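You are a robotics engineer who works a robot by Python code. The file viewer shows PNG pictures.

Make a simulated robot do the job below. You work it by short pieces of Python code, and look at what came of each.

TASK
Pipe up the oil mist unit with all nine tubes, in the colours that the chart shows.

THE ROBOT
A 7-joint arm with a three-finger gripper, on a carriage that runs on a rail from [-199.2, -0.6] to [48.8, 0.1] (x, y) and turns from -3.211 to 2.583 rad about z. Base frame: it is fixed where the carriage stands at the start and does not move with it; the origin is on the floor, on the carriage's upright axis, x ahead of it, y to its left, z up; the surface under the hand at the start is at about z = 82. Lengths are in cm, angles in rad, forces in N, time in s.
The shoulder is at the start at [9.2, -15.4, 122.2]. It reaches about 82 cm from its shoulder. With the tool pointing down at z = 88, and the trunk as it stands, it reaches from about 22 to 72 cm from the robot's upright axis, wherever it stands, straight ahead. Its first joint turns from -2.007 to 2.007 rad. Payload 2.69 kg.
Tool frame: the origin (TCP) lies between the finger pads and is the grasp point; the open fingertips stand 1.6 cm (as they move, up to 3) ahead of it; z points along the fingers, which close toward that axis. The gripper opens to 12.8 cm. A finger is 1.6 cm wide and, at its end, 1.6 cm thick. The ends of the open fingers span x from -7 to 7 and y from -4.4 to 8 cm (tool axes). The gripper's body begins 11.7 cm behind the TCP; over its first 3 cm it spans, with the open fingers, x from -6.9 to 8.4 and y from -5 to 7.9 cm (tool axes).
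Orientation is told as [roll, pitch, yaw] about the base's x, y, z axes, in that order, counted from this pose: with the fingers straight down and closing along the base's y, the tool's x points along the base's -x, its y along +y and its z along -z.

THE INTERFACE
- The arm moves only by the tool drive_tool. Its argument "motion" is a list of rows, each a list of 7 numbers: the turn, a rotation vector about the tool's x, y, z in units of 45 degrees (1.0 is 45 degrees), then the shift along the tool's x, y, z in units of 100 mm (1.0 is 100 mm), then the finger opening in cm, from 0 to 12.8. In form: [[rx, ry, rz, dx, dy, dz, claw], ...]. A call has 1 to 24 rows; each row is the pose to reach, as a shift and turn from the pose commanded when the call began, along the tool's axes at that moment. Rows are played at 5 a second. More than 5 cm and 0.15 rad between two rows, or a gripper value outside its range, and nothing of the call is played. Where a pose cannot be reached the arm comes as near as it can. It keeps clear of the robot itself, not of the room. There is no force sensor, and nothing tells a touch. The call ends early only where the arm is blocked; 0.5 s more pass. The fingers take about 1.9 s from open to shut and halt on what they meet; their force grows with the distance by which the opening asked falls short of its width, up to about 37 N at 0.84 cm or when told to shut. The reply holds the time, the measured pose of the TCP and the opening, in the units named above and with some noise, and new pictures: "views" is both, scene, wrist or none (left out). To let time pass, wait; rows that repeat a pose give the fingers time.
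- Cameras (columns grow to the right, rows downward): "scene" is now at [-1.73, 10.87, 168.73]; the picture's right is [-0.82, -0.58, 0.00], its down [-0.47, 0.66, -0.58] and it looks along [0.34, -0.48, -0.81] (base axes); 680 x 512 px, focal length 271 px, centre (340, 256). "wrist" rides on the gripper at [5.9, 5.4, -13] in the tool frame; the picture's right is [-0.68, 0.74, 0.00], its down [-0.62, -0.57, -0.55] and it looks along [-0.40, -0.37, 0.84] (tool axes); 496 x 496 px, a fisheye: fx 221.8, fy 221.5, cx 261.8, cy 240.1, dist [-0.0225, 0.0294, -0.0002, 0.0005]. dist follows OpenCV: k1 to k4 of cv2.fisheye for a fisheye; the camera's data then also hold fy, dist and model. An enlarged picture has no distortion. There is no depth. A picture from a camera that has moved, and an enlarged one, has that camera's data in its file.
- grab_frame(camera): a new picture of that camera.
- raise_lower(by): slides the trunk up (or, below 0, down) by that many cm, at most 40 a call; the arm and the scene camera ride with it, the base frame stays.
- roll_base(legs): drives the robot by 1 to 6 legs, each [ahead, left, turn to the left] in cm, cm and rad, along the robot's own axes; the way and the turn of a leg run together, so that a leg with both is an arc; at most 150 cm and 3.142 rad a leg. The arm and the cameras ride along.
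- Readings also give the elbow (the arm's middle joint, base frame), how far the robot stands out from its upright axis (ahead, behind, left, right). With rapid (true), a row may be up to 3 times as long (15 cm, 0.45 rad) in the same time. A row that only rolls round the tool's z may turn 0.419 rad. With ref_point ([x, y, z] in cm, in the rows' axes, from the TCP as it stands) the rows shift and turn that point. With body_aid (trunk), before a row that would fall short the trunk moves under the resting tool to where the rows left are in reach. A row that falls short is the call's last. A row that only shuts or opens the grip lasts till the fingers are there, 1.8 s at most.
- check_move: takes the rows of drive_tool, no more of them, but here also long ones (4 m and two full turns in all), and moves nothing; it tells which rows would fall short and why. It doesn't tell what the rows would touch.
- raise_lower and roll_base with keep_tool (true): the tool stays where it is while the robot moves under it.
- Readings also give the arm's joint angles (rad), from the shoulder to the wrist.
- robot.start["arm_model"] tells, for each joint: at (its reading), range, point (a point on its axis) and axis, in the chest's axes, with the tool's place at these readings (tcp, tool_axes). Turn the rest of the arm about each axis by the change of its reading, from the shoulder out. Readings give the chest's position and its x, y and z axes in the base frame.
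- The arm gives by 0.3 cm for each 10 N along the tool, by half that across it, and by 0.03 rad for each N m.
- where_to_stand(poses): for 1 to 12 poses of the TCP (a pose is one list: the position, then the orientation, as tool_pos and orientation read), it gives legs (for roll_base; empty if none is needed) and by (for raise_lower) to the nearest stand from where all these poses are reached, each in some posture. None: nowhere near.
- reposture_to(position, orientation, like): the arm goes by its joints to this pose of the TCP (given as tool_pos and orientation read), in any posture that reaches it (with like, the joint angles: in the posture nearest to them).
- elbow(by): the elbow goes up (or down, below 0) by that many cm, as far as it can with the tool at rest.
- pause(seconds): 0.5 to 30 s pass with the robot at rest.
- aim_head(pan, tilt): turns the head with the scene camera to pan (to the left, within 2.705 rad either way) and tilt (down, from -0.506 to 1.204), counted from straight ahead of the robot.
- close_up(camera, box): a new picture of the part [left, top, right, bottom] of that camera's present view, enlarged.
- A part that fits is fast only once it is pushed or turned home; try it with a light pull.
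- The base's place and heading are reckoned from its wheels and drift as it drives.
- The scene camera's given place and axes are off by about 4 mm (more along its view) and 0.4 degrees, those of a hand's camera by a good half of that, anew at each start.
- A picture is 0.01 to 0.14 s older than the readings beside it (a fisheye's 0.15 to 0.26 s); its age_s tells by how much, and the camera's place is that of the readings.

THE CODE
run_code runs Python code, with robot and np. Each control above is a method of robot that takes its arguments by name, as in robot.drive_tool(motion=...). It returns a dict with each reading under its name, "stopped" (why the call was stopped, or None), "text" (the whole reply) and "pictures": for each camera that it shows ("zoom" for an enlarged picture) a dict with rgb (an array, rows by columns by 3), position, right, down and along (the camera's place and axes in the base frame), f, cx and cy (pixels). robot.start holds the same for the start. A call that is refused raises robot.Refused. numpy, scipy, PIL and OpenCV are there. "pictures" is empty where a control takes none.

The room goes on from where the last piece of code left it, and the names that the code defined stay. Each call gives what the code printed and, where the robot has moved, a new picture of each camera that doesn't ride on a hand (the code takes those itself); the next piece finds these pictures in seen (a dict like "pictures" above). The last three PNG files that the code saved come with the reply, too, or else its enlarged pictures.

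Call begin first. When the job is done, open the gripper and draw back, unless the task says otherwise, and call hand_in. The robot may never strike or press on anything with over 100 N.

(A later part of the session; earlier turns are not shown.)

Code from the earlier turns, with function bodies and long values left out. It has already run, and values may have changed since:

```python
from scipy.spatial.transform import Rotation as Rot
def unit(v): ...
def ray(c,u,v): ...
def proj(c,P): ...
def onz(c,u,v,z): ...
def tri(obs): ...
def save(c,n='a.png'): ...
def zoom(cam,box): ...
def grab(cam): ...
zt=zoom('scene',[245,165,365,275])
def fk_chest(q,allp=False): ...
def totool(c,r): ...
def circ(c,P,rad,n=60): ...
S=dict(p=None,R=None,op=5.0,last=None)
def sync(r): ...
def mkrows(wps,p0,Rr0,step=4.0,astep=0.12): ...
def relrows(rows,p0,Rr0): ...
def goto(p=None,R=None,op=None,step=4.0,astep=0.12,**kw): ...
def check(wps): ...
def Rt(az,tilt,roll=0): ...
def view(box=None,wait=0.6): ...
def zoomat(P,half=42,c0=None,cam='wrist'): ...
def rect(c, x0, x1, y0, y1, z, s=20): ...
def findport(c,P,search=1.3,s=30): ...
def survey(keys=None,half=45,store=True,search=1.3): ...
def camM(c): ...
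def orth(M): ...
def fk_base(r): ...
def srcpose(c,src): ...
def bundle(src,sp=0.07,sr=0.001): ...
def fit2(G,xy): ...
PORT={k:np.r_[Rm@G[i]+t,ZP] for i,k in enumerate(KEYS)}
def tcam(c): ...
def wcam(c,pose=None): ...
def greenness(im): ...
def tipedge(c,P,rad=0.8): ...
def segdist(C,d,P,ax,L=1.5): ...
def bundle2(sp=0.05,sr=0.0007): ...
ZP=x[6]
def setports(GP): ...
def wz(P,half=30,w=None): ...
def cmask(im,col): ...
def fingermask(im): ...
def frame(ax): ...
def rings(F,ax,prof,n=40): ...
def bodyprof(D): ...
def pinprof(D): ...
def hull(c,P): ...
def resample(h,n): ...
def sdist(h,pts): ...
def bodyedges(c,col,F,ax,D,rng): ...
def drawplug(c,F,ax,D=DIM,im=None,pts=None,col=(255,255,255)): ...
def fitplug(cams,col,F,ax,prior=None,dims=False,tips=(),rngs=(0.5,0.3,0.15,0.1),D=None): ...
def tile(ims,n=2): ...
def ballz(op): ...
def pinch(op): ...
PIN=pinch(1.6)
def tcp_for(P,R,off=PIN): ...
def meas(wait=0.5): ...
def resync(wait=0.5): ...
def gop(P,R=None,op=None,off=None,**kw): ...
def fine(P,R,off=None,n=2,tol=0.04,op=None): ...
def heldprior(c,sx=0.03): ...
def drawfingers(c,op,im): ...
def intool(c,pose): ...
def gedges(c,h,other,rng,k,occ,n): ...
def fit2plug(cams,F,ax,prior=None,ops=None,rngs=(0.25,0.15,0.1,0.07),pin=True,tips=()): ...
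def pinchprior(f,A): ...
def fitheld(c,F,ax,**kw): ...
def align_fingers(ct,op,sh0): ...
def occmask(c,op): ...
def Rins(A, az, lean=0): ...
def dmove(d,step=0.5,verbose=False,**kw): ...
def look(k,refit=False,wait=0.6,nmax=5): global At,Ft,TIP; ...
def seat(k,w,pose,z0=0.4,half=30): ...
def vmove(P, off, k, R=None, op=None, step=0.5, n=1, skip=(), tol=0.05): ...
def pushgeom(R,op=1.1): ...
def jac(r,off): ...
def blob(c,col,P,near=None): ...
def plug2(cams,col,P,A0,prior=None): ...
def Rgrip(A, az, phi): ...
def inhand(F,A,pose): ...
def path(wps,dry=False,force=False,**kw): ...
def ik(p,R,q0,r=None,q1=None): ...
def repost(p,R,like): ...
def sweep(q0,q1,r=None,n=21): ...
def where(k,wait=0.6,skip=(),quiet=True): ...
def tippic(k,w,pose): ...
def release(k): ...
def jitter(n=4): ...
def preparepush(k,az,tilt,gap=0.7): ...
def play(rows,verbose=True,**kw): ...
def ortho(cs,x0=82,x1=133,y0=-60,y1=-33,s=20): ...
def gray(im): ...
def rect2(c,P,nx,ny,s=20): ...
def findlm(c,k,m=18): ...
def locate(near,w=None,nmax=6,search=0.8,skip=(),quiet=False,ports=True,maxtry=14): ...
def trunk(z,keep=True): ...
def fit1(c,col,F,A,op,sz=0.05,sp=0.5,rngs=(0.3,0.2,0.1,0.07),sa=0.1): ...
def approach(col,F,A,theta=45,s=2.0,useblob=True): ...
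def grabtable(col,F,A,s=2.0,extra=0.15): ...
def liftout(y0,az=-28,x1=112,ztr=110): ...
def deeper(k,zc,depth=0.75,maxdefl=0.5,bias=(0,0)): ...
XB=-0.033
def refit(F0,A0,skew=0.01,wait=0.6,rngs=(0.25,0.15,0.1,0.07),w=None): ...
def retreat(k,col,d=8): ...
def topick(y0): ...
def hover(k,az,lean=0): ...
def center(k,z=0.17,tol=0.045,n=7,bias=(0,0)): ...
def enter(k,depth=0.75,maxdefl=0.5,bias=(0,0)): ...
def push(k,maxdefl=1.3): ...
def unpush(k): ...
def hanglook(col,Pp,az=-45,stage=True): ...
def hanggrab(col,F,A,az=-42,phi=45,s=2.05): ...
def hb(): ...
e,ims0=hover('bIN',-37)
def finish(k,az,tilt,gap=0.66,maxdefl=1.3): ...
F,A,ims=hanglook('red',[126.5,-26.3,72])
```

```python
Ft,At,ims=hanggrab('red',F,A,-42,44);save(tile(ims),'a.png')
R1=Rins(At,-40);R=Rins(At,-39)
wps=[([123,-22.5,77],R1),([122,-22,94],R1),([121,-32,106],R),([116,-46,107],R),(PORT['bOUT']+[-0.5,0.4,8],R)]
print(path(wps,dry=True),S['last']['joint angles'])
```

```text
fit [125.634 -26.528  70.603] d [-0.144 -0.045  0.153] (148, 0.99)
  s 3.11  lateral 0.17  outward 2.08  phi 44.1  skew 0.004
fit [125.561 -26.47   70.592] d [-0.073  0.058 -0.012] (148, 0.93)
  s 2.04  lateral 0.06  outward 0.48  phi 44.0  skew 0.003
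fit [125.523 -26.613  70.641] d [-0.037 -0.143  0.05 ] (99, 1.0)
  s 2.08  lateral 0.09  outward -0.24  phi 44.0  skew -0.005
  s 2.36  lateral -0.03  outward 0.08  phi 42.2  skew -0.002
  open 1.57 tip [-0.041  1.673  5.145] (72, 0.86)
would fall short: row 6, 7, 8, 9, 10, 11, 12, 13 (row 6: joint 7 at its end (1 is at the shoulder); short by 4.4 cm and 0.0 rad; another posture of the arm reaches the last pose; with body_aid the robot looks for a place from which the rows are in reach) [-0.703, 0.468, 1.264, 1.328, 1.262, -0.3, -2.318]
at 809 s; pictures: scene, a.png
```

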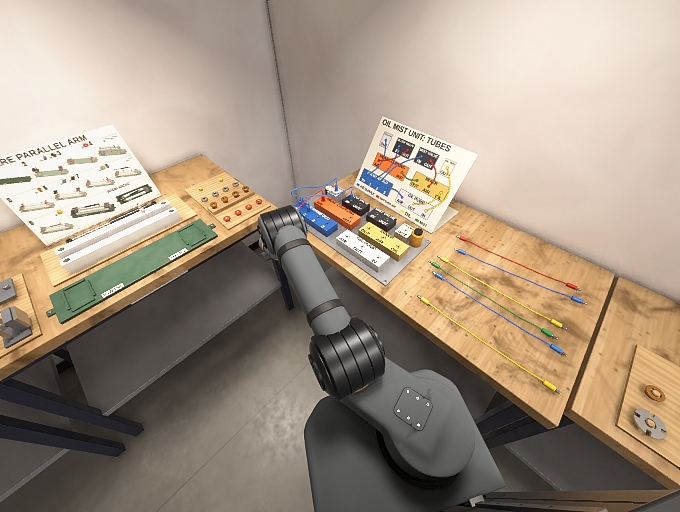

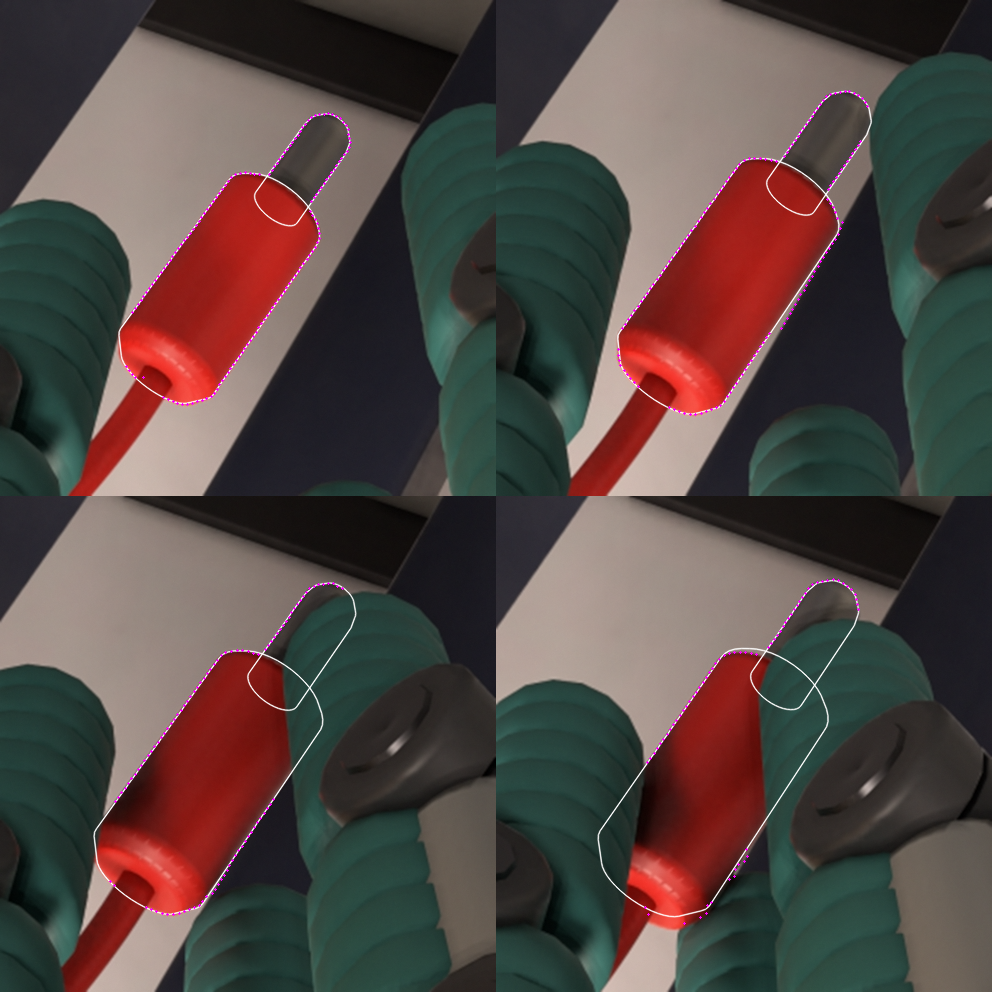

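```python
ims=[]
w=view()
for sk in [0.0,0.05,0.1]:
    A0=unit([sk,np.sin(np.radians(47)),np.cos(np.radians(47))]);F0=PIN+A0*2.1+[XB,0,0]
    F1,A1,im=refit(F0,A0,0.1,w=w,rngs=(0.2,0.15,0.1,0.07));ims.append(im)
ims.append(wz(S['p']+S['R']@[0,0,3.2],28,w)['rgb'])
save(tile(ims),'a.png')
```

```text
s 2.16  lateral -0.03  outward 0.05  phi 50.8  skew 0.055
  open 1.57 tip [0.163 1.94  4.592] (76, 0.93)
  s 2.16  lateral -0.03  outward 0.06  phi 51.0  skew 0.054
  open 1.57 tip [0.16  1.946 4.59 ] (74, 0.93)
  s 2.16  lateral -0.03  outward 0.06  phi 51.1  skew 0.055
  open 1.57 tip [0.163 1.947 4.585] (76, 0.95)
at 813 s; pictures: scene, a.png
```

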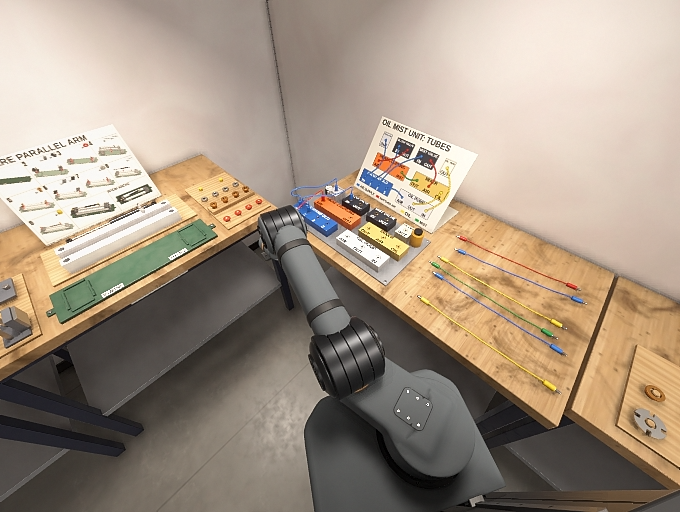

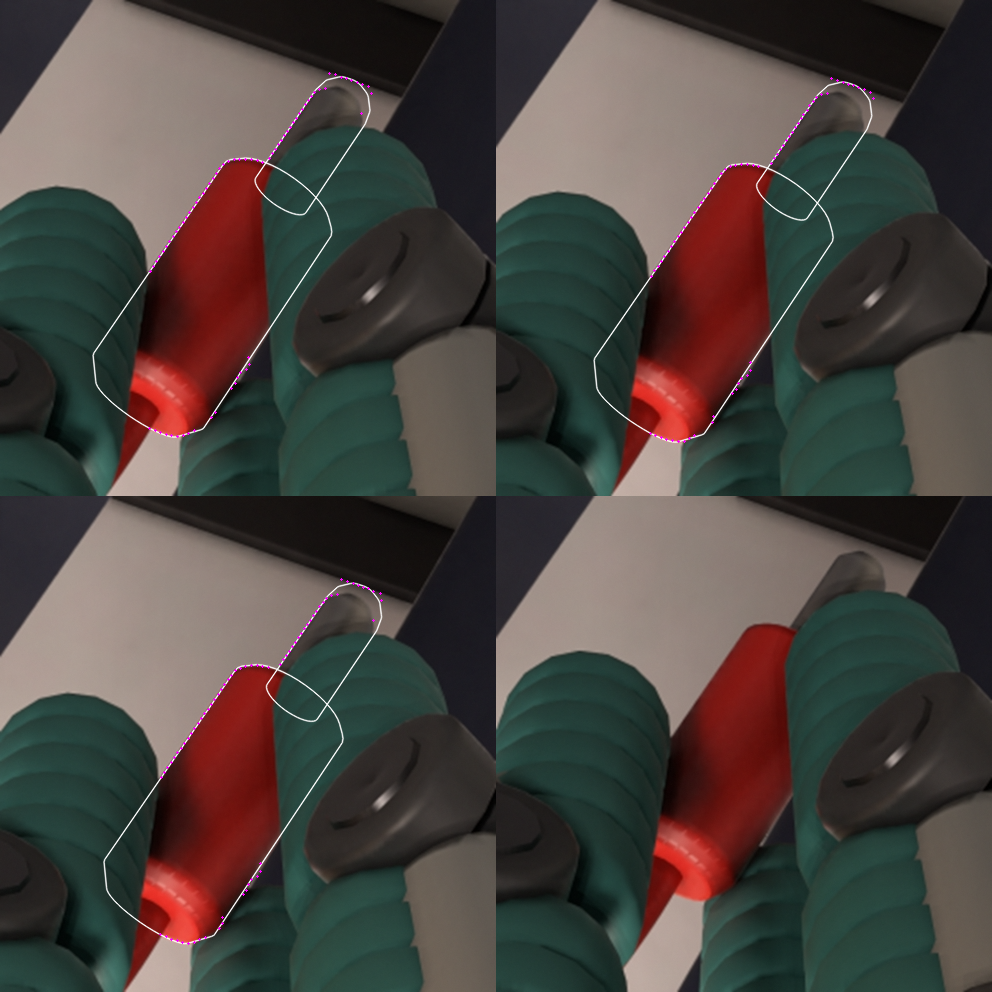

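```python
def forearm(r):
    q=np.array(r['joint angles']);q[5]=0;C=orth(np.array(r['chest axes']).T);return C@fk_chest(q)[1][:,2]
def unflip(maxswing=6.5):
    for it in range(3):
        resync();q=np.array(S['last']['joint angles'])
        if abs(q[5])<0.17: break
        f=forearm(S['last']);z=S['R'][:,2];v=np.cross(z,f);ang=np.arcsin(np.linalg.norm(v));R=Rot.from_rotvec(unit(v)*(ang-0.05)*0.6).as_matrix()@S['R']
        path([(S['p']+S['R']@PIN,R)],astep=0.06)
    resync();q=np.array(S['last']['joint angles']);ql=q.copy();sg=np.sign(q[4]);ql[4]-=np.pi*sg;ql[5]*=-1;ql[6]+=np.pi*sg
    q2,e=ik(S['p'],S['R'],ql);sw=sweep(q,q2);d=np.linalg.norm(sw-sw[0],axis=1).max();print('flip',q,'->',q2,'swing',round(d,1))
    if d>maxswing: raise RuntimeError('swing too large')
    repost(S['p'],S['R'],q2);resync()
A0=unit([0.02,np.sin(np.radians(46)),np.cos(np.radians(46))]);At=A0;Ft=PIN+A0*2.2+[XB,-0.04,0.04]
R1=Rins(At,-38)
path([([122.5,-22.5,77],R1),([121,-22,91],Rins(At,-30))],step=1.5)
unflip()
w=view(wait=1.0);save(w,'c.png')
F1,A1,im=refit(Ft,At,0.05,w=w,rngs=(0.15,0.1,0.07));save(im,'a.png')
```

```text
at [119.04 -20.99  91.9 ] err [-0.041 -0.074 -0.116] 0.004 open 1.57 q [-1.271  1.196  0.756  1.637  0.431 -0.066 -1.92 ]
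flip [-1.272  1.196  0.756  1.637  0.431 -0.068 -1.918] -> [-1.275  1.199  0.757  1.635 -2.745  0.067  1.191] swing 1.8
reposture None [ 0.056 -0.029  0.116] [-1.353  1.285  0.819  1.564  0.501 -0.054 -2.002] 1.57
  s 2.18  lateral -0.03  outward 0.02  phi 46.1  skew 0.026
  open 1.57 tip [0.06  1.778 4.807] (78, 0.99)
at 827 s; pictures: scene, c.png, a.png
```

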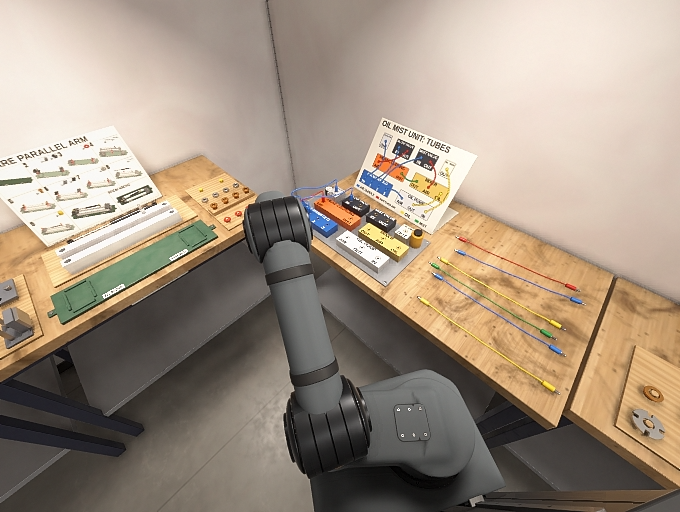

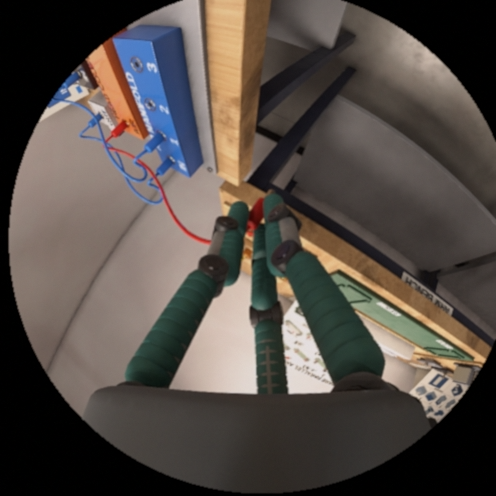

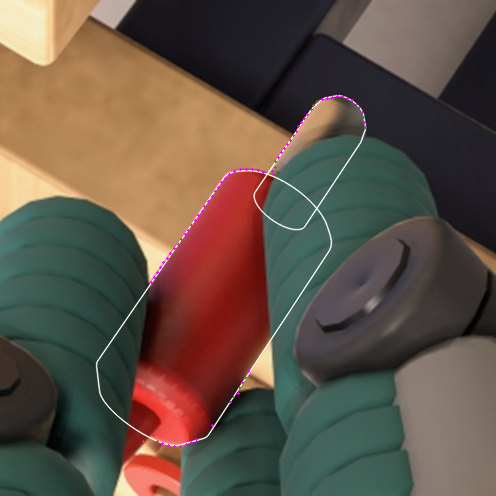

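```python
Ft,At=F1,A1
R=Rins(At,-39)
wps=[([121,-32,106],R),([116,-46,107],R),(PORT['bOUT']+[-0.5,0.4,8],R)]
print(path(wps,dry=True))
q=np.array(S['last']['joint angles'])
for P,az,q1 in [([121,-25,100],-30,0.2),([121,-25,100],-30,-0.5),([121,-24,97],-30,-0.8)]:
    Rr=Rins(At,az);p=tcp_for(P,Rr);q2,e=ik(p,Rr,[q1,-q1-0.3,0.6,1.6,-0.5,0.4,-1.0],q1=q1);sw=sweep(q,q2)
    print(q2,round(e,3),sw.min(0),sw.max(0))
```

```text
would fall short: row 5, 6, 7, 8, 9, 10, 11, 12, 13, 14, 15, 16 (row 5: joint 7 at its end (1 is at the shoulder); short by 1.5 cm and 0.017 rad; another posture of the arm reaches the last pose; with body_aid the robot looks for a place from which the rows are in reach)
[ 0.2   -0.734  0.476  1.792 -1.329  0.422 -0.092] 0.0 [121.    -25.     90.877] [126.024 -18.336 100.   ]
[-0.501  0.266  0.403  1.923 -1.46   0.155 -0.026] 0.0 [121.    -25.     90.877] [122.831 -20.624 100.   ]
[-0.8    0.66   0.513  1.878 -2.271  0.096  0.753] 0.001 [120.704 -24.     90.877] [121.555 -21.06   97.   ]
at 829 s; pictures: scene
```

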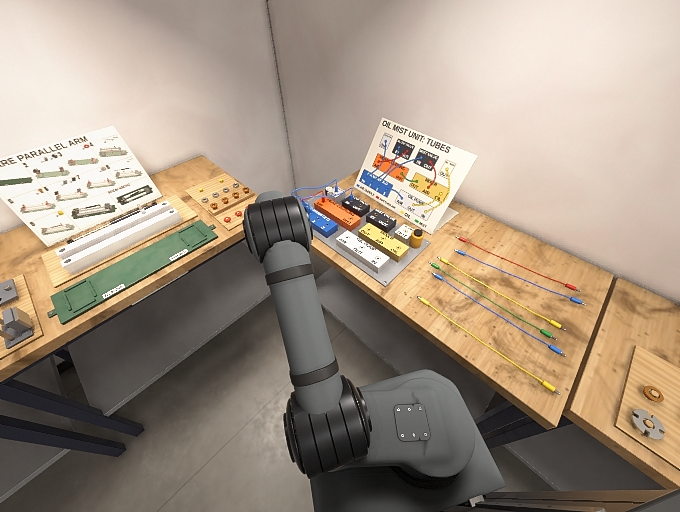

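```python
Rr=Rins(At,-30);p=tcp_for([121,-26,100],Rr);q2,e=ik(p,Rr,[-0.5,0.27,0.4,1.9,-1.46,0.155,0],q1=-0.5)
repost(p,Rr,q2);resync()
wps=[([120,-33,106],Rins(At,-33)),([116,-46,107],R),(PORT['bOUT']+[-0.5,0.4,8],R)]
print(path(wps,dry=True))
r=path(wps[:2],step=1.5)
w=view(wait=0.6);save(w,'b.png')
r=path(wps[2:],step=1.5)
w=view(wait=1.0);save(w,'c.png')
F1,A1,im=refit(Ft,At,0.05,w=w,rngs=(0.15,0.1,0.07))
sc=grab('scene');save(tile([im,zoomat([120,-44,88],50,sc,'scene')['rgb']]),'a.png')
```

```text
reposture None [ 0.113  0.01  -0.072] [-0.513  0.314  0.417  1.899 -1.318  0.127 -0.18 ] 1.57
every row is in reach
at [114.2  -44.51 108.07] err [-0.07   0.122  0.058] 0.002 open 1.57 q [ 0.243 -0.3    0.442  1.529 -0.431  0.454 -1.241]
at [109.73 -53.09  95.5 ] err [-0.101  0.021  0.109] 0.004 open 1.57 q [ 0.429 -0.314  0.695  1.653 -0.363 -0.012 -1.173]
  s 2.19  lateral -0.03  outward 0.03  phi 46.6  skew 0.023
  open 1.57 tip [0.051 1.804 4.796] (83, 0.99)
at 845 s; pictures: scene, b.png, c.png, a.png
```

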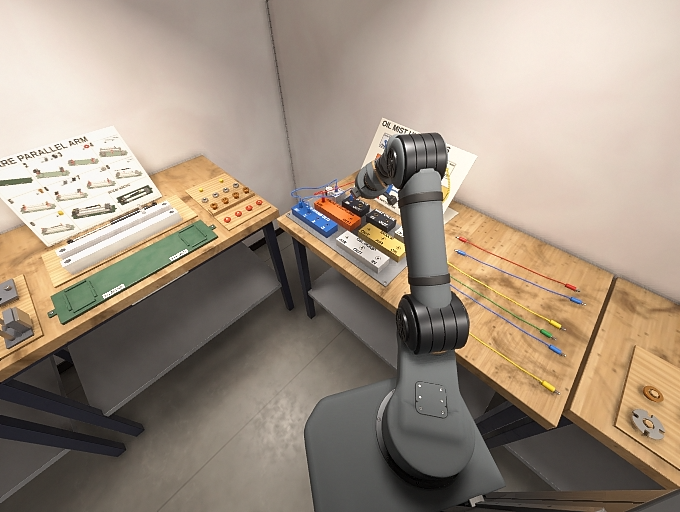

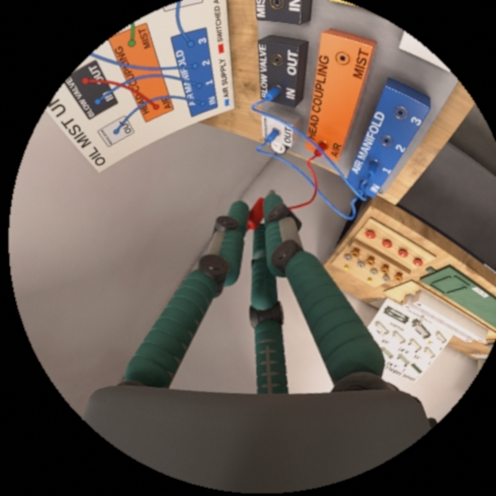

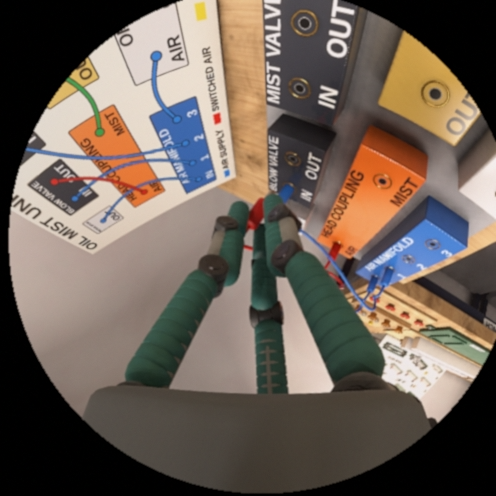

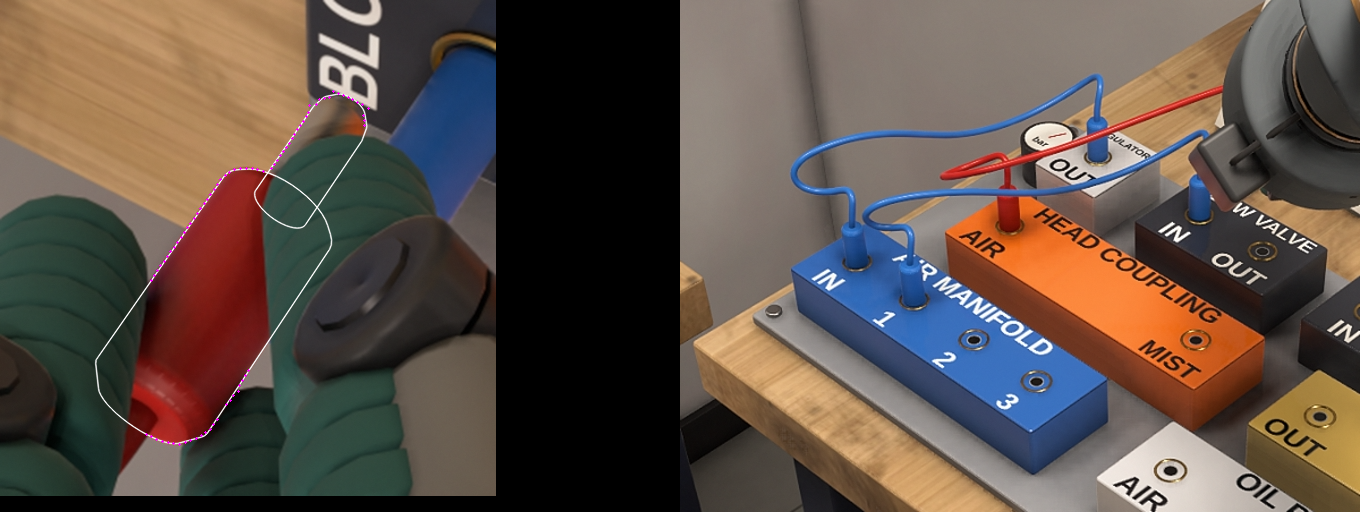

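```python
Ft,At,im=refit(F1,unit([0.013,A1[1],A1[2]]),0.0007,w=w,rngs=(0.1,0.07))
e,ims0=hover('bOUT',-39)
ok,e,ims=enter('bOUT',0.76,bias=hb());save(tile(ims0+ims),'a.png')
```

```text
s 2.21  lateral -0.03  outward 0.04  phi 45.6  skew 0.013
  open 1.57 tip [0.017 1.768 4.864] (80, 0.96)
locate [('bOUT', 0.7), ('VALb', 0.5), ('bO', 0.6), ('vIN', 0.1), ('BLOW', 0.3), ('bI', 0.3)] dp [ 0.042 -0.007  0.096] dr [ 0.354 -0.128  0.957]
locate [('bOUT', 0.7), ('VALb', 0.5), ('bO', 1.3), ('vIN', 0.1), ('hMIST', 0.6), ('LING', 1.5)] dp [ 0.178 -0.094  0.105] dr [-1.247 -0.799  2.64 ]
tip rel port [0.018 0.034 0.578] axis [ 0.     0.004 -1.   ] q [ 0.29  -0.126  0.782  1.662 -0.312 -0.115 -1.211]
 c [0.062 0.008 0.586]
 c [0.072 0.008 0.235]
 c [0.003 0.084 0.133]
 c [-0.06   0.014  0.227]
 c [-0.07   0.018  0.13 ]
 c [0.021 0.02  0.193]
tip [ 0.028  0.012 -0.14 ] defl 0.08 1.57
tip [-0.054  0.022 -0.339] defl 0.10 1.57
tip [-0.057  0.022 -0.431] defl 0.23 1.57
tip [-0.079  0.031 -0.743] defl 0.14 1.57
at 888 s; pictures: scene, a.png
```

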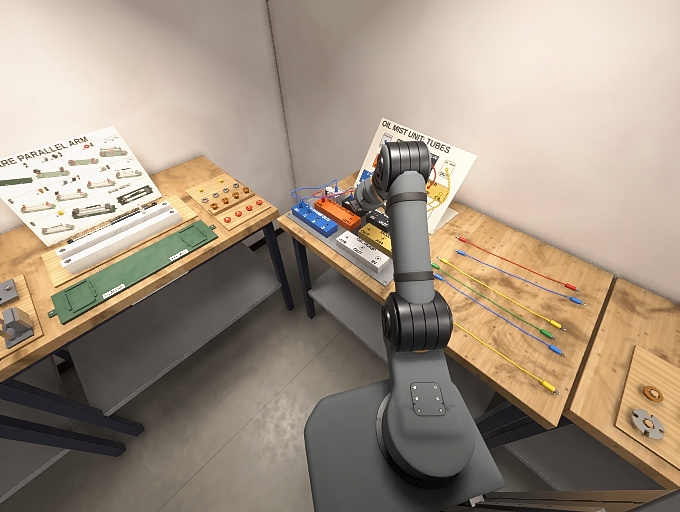

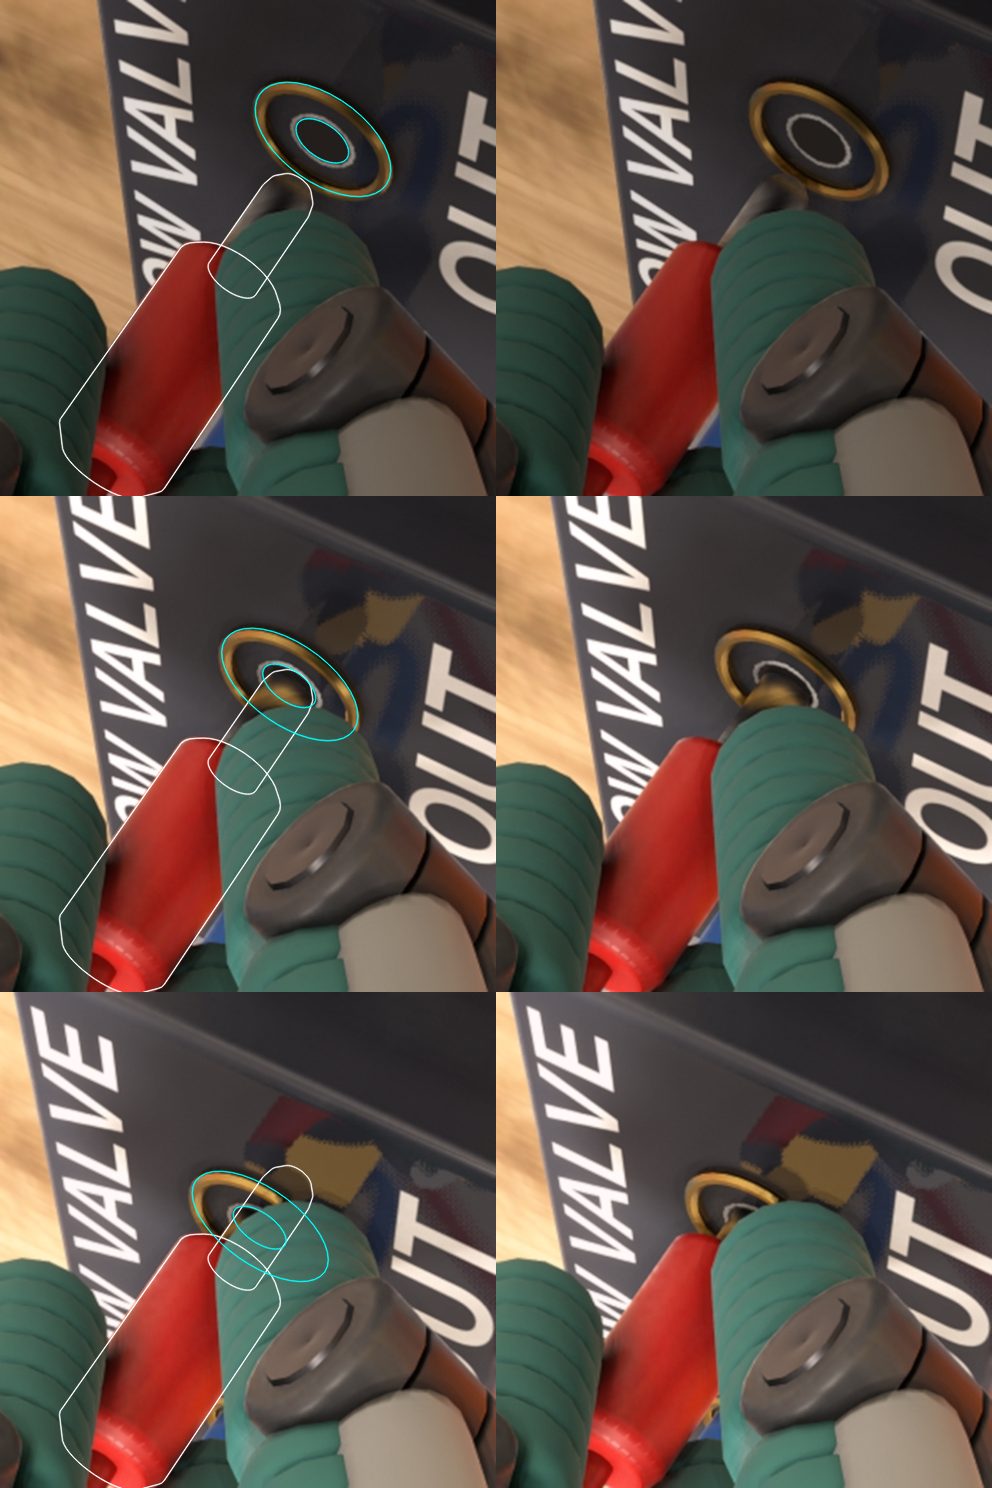

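```python
save(tile(finish('bOUT',-39,42)),'a.png')
```

```text
locate [('VALb', 0.5), ('bO', 0.4), ('vIN', 0.2), ('hMIST', 0.6), ('LING', 1.3), ('COUP', 0.3)] dp [ 0.085 -0.029 -0.002] dr [ 0.786 -0.799  2.388]
pinch [0.039 0.02  4.443] 1.07 [ 0.431 -0.333  0.803  1.525 -0.377  0.101 -1.223]
seat bOUT [-0.006  0.003  0.598] [-0.008  0.009 -1.   ] (72, 0.97)
pinch [-0.004 -0.08   3.881] defl 0.12 gap~0.69 1.1
pinch [-0.103 -0.039  3.801] defl 0.31 gap~0.60 1.09
pinch [-0.109 -0.006  3.712] defl 0.49 gap~0.54 1.12
pinch [-0.015  0.003  3.634] defl 0.68 gap~0.46 1.12
pinch [-0.061  0.012  3.583] defl 0.80 gap~0.41 1.12
pinch [-0.059  0.017  3.254] defl 0.64 gap~0.08 1.12
pinch [-0.054  0.053  3.147] defl 0.71 gap~-0.03 1.12
pinch [-0.05   0.04   3.144] defl 0.87 gap~-0.03 1.12
HOME
locate [('VALb', 0.3), ('vIN', 0.3), ('hMIST', 0.4), ('LING', 1.2), ('MISTv', 0.2), ('vI', 0.3)] dp [0.015 0.146 0.108] dr [-0.305  0.143  2.903]
seat bOUT [-0.013 -0.015  0.013] [-0.007 -0.01  -1.   ] (85, 0.82)
at 913 s; pictures: scene, a.png
```

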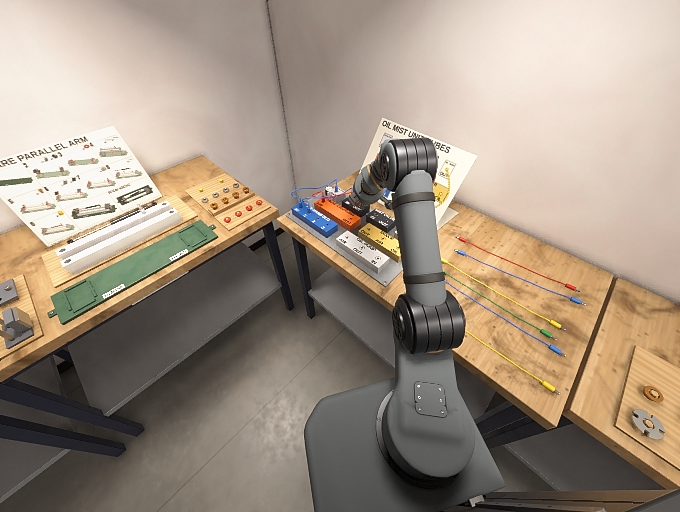

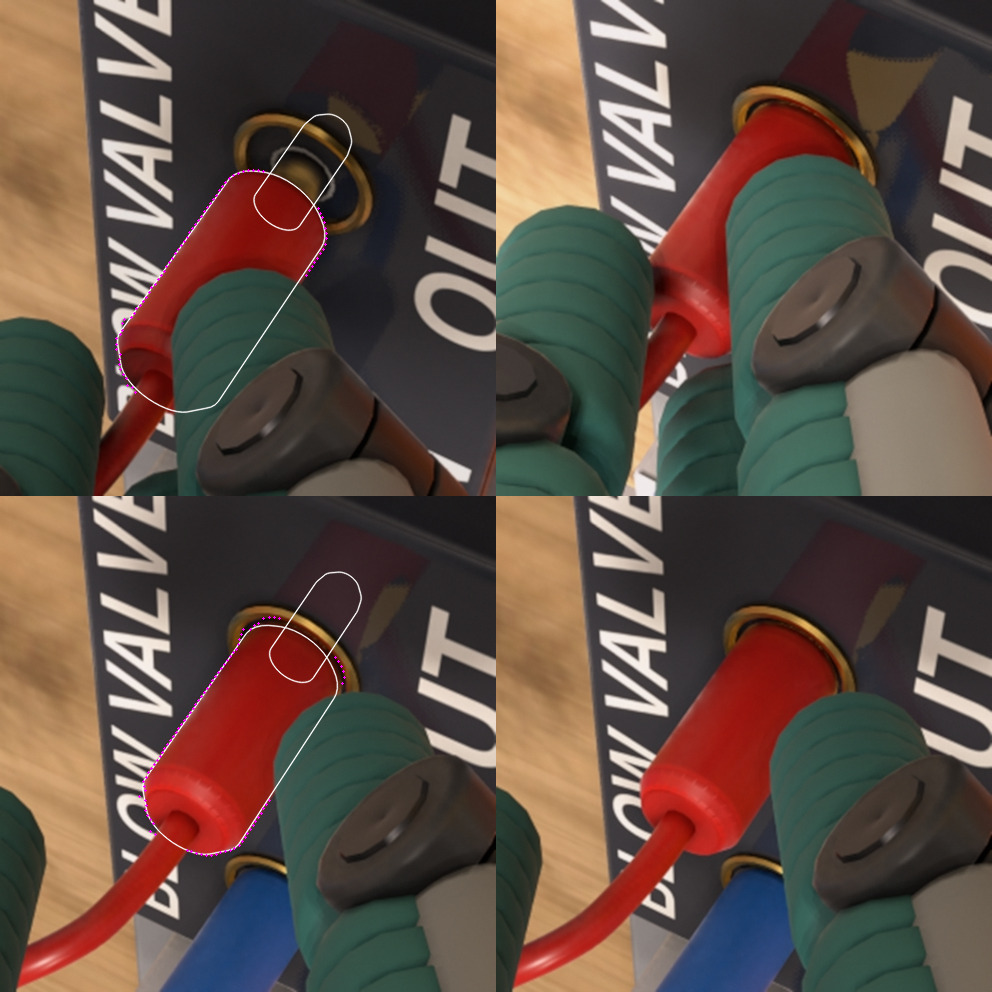

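```python
retreat('bOUT','red',9)
TB={}
for n,uv in dict(y1=(175,261),b3=(243,184),g=(240,151),y2=(276,133),b4=(342,101),r2=(359,60),ref=(180,227)).items():
    TB[n]=onz(zt,*uv,82.6)
d=np.array([73.8-1.3,-40.2,82.88])-TB['ref']
for n in TB: TB[n]=TB[n]+d+[1.3,0,0];print(n,TB[n])
topick(TB['b3'][1])
sc=grab('scene');save(zoomat([116,-45,88],50,sc,'scene'),'b.png')
F,A,ims=approach('blue',TB['b3'],[1,0,0]);save(tile(ims),'a.png')
```

```text
y1 [ 71.106 -36.737  82.88 ]
b3 [ 72.872 -48.004  82.88 ]
g [ 76.299 -51.337  82.88 ]
y2 [ 75.135 -55.418  82.88 ]
b4 [ 72.825 -63.048  82.88 ]
r2 [ 75.565 -69.18   82.88 ]
ref [ 73.8  -40.2   82.88]
fit [ 72.688 -47.831  82.883] [1.    0.003 0.001] d [-0.043  0.018  0.003] (156, 1.0)
fine err [-0.074 -0.115 -0.002] 0.005
fit [ 72.812 -47.941  82.911] [1.    0.002 0.001] d [ 0.123 -0.111  0.028] (121, 1.0)
  s 2.17  lateral -0.04  outward 0.50  phi 45.1  skew -0.007
at 935 s; pictures: scene, b.png, a.png
```

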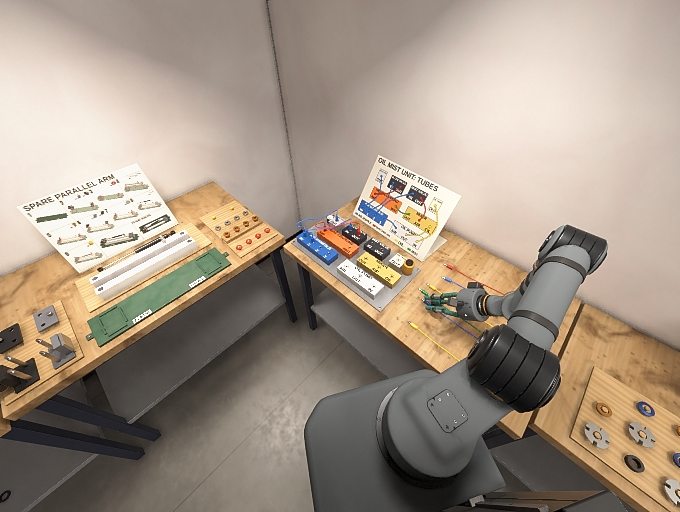

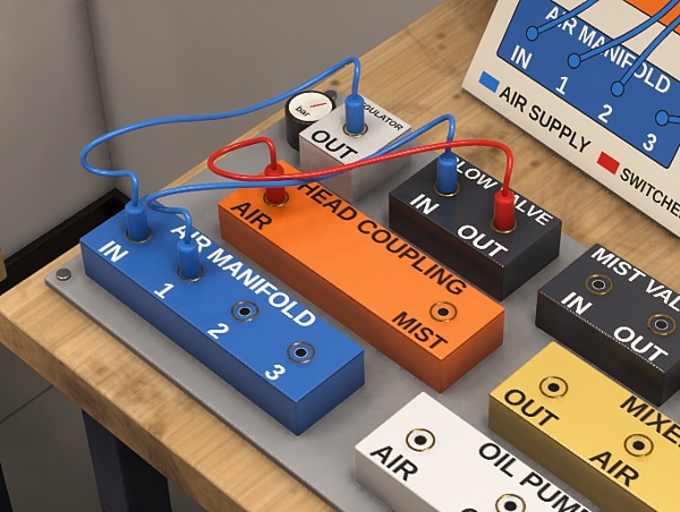

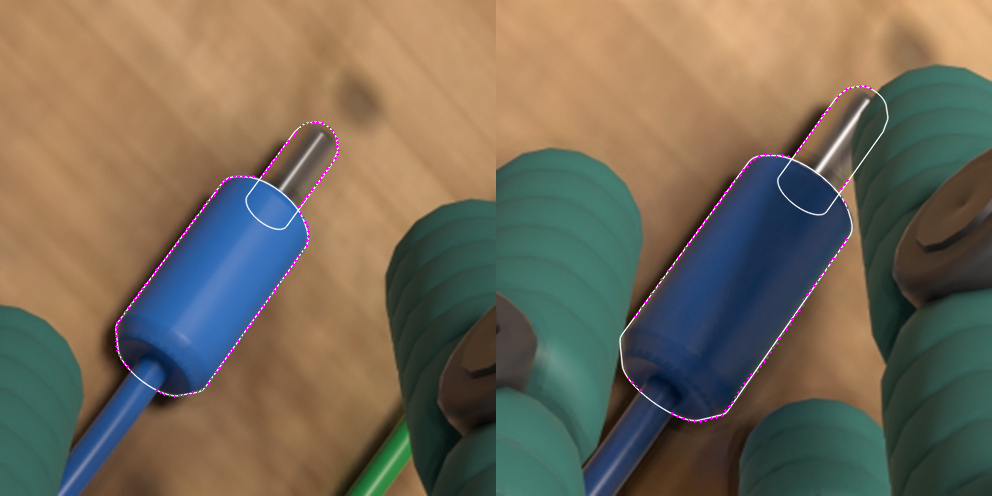

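```python
def grabtable(col,F,A,s=2.0,extra=0.15):
    c=S['c'];S['p'],S['R']=c['pose'];R=S['R']
    gop(F-A*s+[0,0,0.3],R,op=2.1,step=0.3,verbose=False)
    gop(F-A*s+[0,0,0.17-extra],R,op=2.1,step=0.15,verbose=False)
    w=view(wait=0.6);c=wz(F-A*0.8,28,w);p,Rm_=c['pose'];print('fk-cmd',p-S['p'])
    F,A,im=fit1(c,col,F,A,2.1,sz=0.04,sp=0.1,sa=0.01,rngs=(0.2,0.1,0.07));f,a=inhand(F,A,c['pose'])
    goto(op=1.6,verbose=False);goto(op=0.9,verbose=False)
    dmove([0,0,2.5],step=0.8)
    f=f+[XB-f[0],0.03,0];a=unit([np.clip(a[0]*0.5,-0.003,0.003),a[1],a[2]])
    Ft,At,im2=refit(f,a,0.0007)
    assert 1.35<S['last']['opening']<1.7
    return Ft,At,[im,im2]
def liftout(y0,az=-28,x1=112,ztr=110):
    P=S['p']+S['R']@PIN
    path([([P[0]+3,y0,97],Rt(0,32,0)),([P[0]+4,y0,110],Rt(0,14,-10)),([P[0]+4,y0*0.8-7,122],Rt(0,0,-30))],step=1.8,astep=0.08,verbose=False)
    r=robot.pause(seconds=1.0);sc=grab('scene');z1=zoomat([76,y0,98],110,sc,'scene')
    path([([82,-24,122.5],Rt(60,0,0)),([98,-19,120],Rt(-25,0,180)),([min(x1,104),-20,117],Rt(-25,20,180))],step=1.6,astep=0.09,verbose=False)
    trunk(ztr,keep=False)
    path([([x1,-22,97],Rins(At,az))],step=1.5,astep=0.06)
    return z1
Ft,At,ims=grabtable('blue',F,A)
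z1=liftout(-47.9,-29,105,108);save(z1,'b.png')
R=Rins(At,-29)
path([([108,-32,95.5],R),([114,-37,95],R),(PORT['m2']+[-0.7,0.3,7.5],R)],step=1.2)
w=view(wait=1.5);save(w,'c.png')
Ft,At,im=refit(Ft,At,0.0007,w=w,rngs=(0.15,0.1,0.07))
e,ims0=hover('m2',-29);save(tile(ims+[im]+ims0,3),'a.png')
```

```text
fk-cmd [0.023 0.058 0.083]
fit [ 72.777 -47.85   82.906] [1.    0.003 0.   ] d [-0.035  0.092 -0.005] (92, 0.96)
  s 1.94  lateral 0.04  outward 0.11  phi 44.9  skew 0.003
  s 2.10  lateral -0.03  outward 0.30  phi 46.3  skew 0.002
  open 1.58 tip [-0.026  1.535  4.942] (78, 1.0)
at [103.12 -20.9   98.09] err [0.052 0.031 0.084] 0.005 open 1.58 q [ 0.67  -1.464  0.283  2.264 -1.824  0.6    0.531]
at [115.86 -36.34  94.99] err [0.005 0.142 0.105] 0.007 open 1.58 q [ 0.538 -0.833  0.648  1.744 -1.862  0.218  0.358]
  s 2.06  lateral -0.03  outward 0.26  phi 48.4  skew 0.002
  open 1.58 tip [-0.026  1.627  4.798] (75, 0.95)
locate [('m2', 0.5), ('m3', 0.2), ('n2', 0.2), ('FOLD', 0.3), ('MANI', 0.2), ('n1', 0.4)] dp [-0.016 -0.059  0.1  ] dr [-0.071 -0.563 -0.596]
locate [('m2', 0.7), ('m3', 0.4), ('n2', 0.7), ('FOLD', 0.7), ('MANI', 0.3), ('n3', 0.4)] dp [0.025 0.026 0.049] dr [ 0.238 -0.055  2.233]
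tip rel port [-0.074  0.016  0.576] axis [ 0.001  0.003 -1.   ] q [ 0.789 -1.138  0.824  1.592 -2.035  0.283  0.545]
at 983 s; pictures: scene, b.png, c.png, a.png
```

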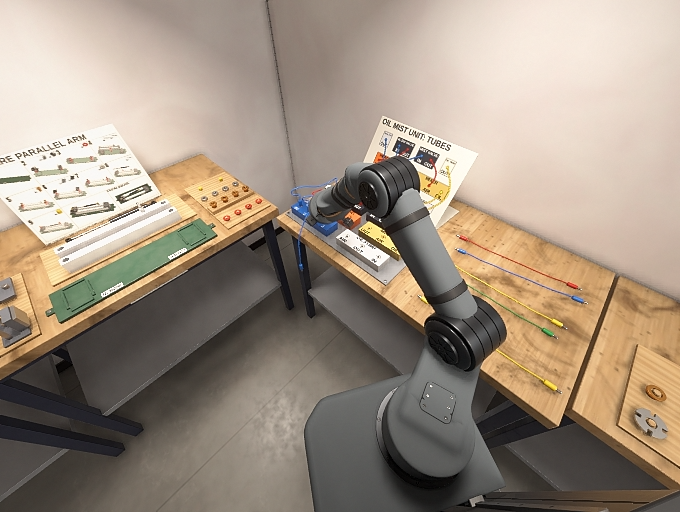

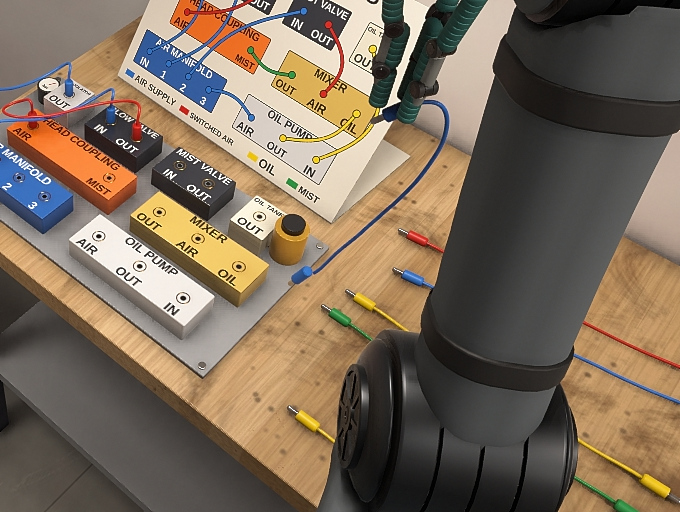

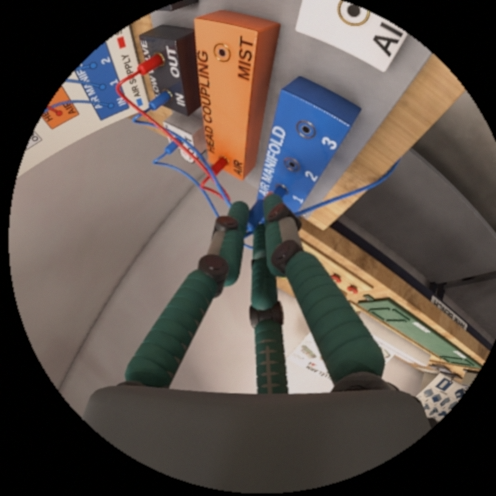

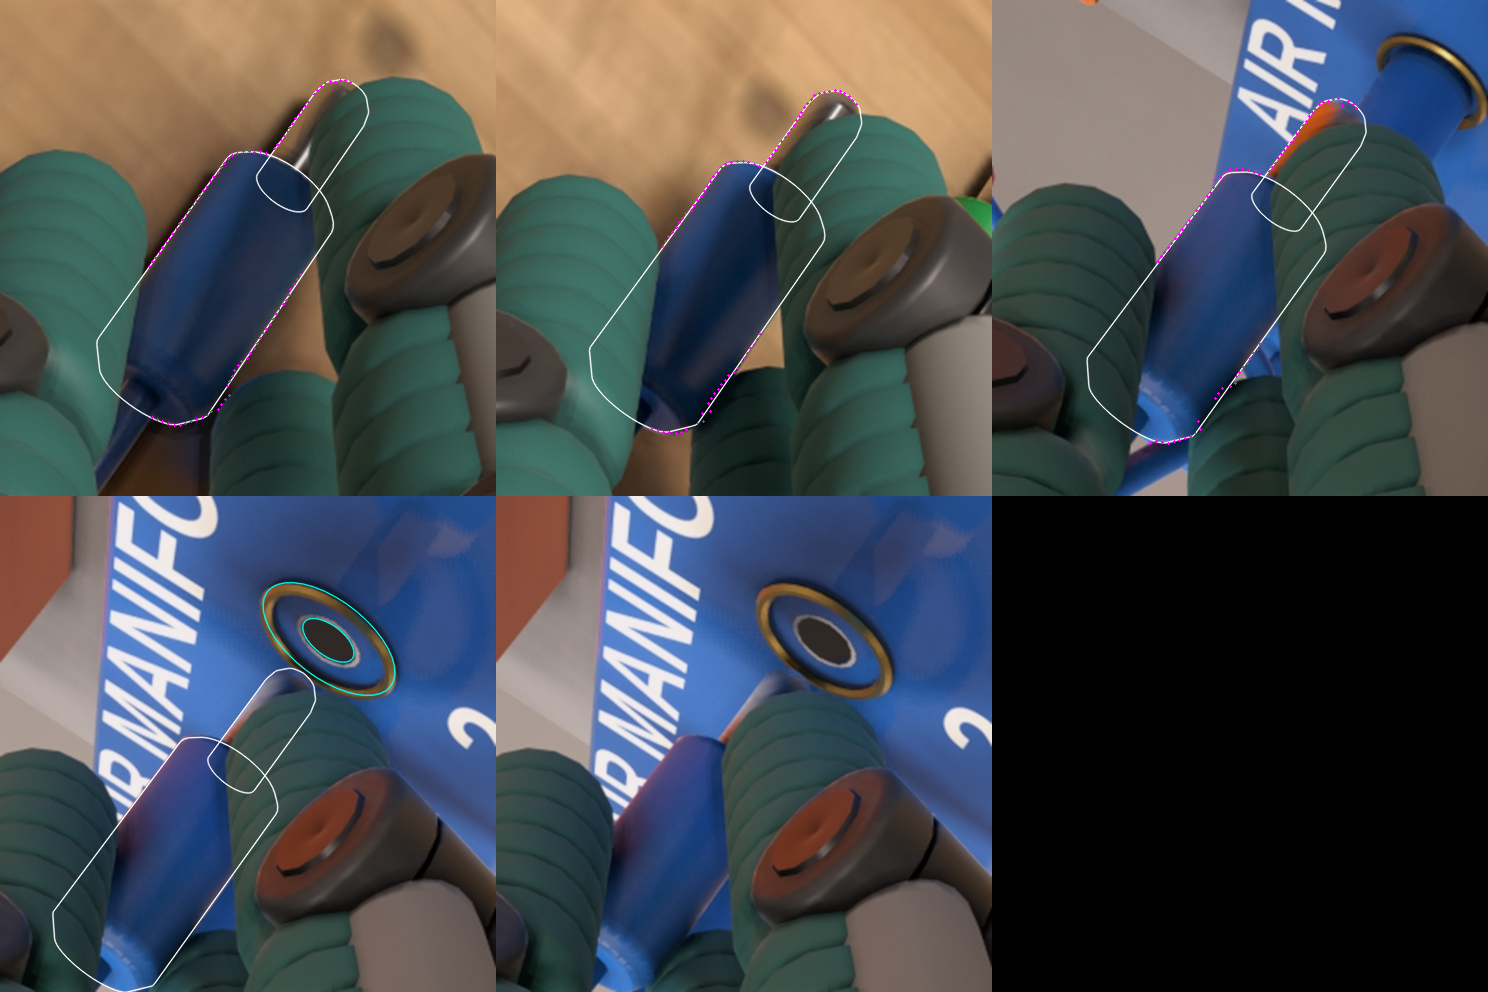

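```python
ok,e,ims=enter('m2',0.76,bias=hb())
if ok and e[2]<-0.6: ims=ims[2:]+finish('m2',-29,42)
save(tile(ims,3),'a.png')
```

```text
c [-0.053 -0.007  0.595]
 c [ 0.02  -0.055  0.213]
 c [ 0.017 -0.054  0.214]
 c [-0.057  0.023  0.113]
 c [0.104 0.017 0.193]
 c [ 0.031 -0.044  0.188]
 c [ 0.031 -0.048  0.187]
tip [-0.046 -0.018 -0.162] defl 0.06 1.58
tip [-0.088  0.028 -0.335] defl 0.10 1.58
tip [-0.094  0.039 -0.624] defl 0.04 1.58
tip [-0.049  0.024 -0.748] defl 0.13 1.58
locate [('m3', 0.4), ('n2', 0.3), ('FOLD', 0.8), ('MANI', 0.5), ('n3', 0.2), ('hA', 0.1)] dp [ 0.165 -0.056  0.142] dr [-0.294 -0.994  1.358]
pinch [-0.023 -0.059  4.314] 1.16 [ 0.291 -0.492  0.686  1.747 -1.707  0.122  0.19 ]
seat m2 [-0.003  0.011  0.616] [-0.011 -0.011 -1.   ] (70, 0.94)
pinch [ 0.06  -0.046  3.843] defl 0.08 gap~0.70 1.16
pinch [-0.084 -0.017  3.763] defl 0.27 gap~0.62 1.16
pinch [-0.019 -0.027  3.665] defl 0.45 gap~0.53 1.16
pinch [-0.062  0.026  3.597] defl 0.65 gap~0.46 1.16
pinch [-0.046  0.069  3.546] defl 0.77 gap~0.41 1.16
pinch [-0.072  0.008  3.203] defl 0.59 gap~0.12 1.22
pinch [-0.126  0.053  3.088] defl 0.65 gap~0.00 1.22
pinch [-0.112  0.044  3.082] defl 0.81 gap~-0.00 1.22
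HOME
locate [('m3', 0.3), ('n2', 0.5), ('FOLD', 0.4), ('MANI', 0.3), ('n3', 0.4), ('AIRm', 0.1)] dp [-0.028 -0.122  0.052] dr [-0.464 -1.592 -0.308]
seat m2 [-0.008 -0.013  0.054] [-0.005  0.007 -1.   ] (80, 0.9)
at 1044 s; pictures: scene, a.png
```

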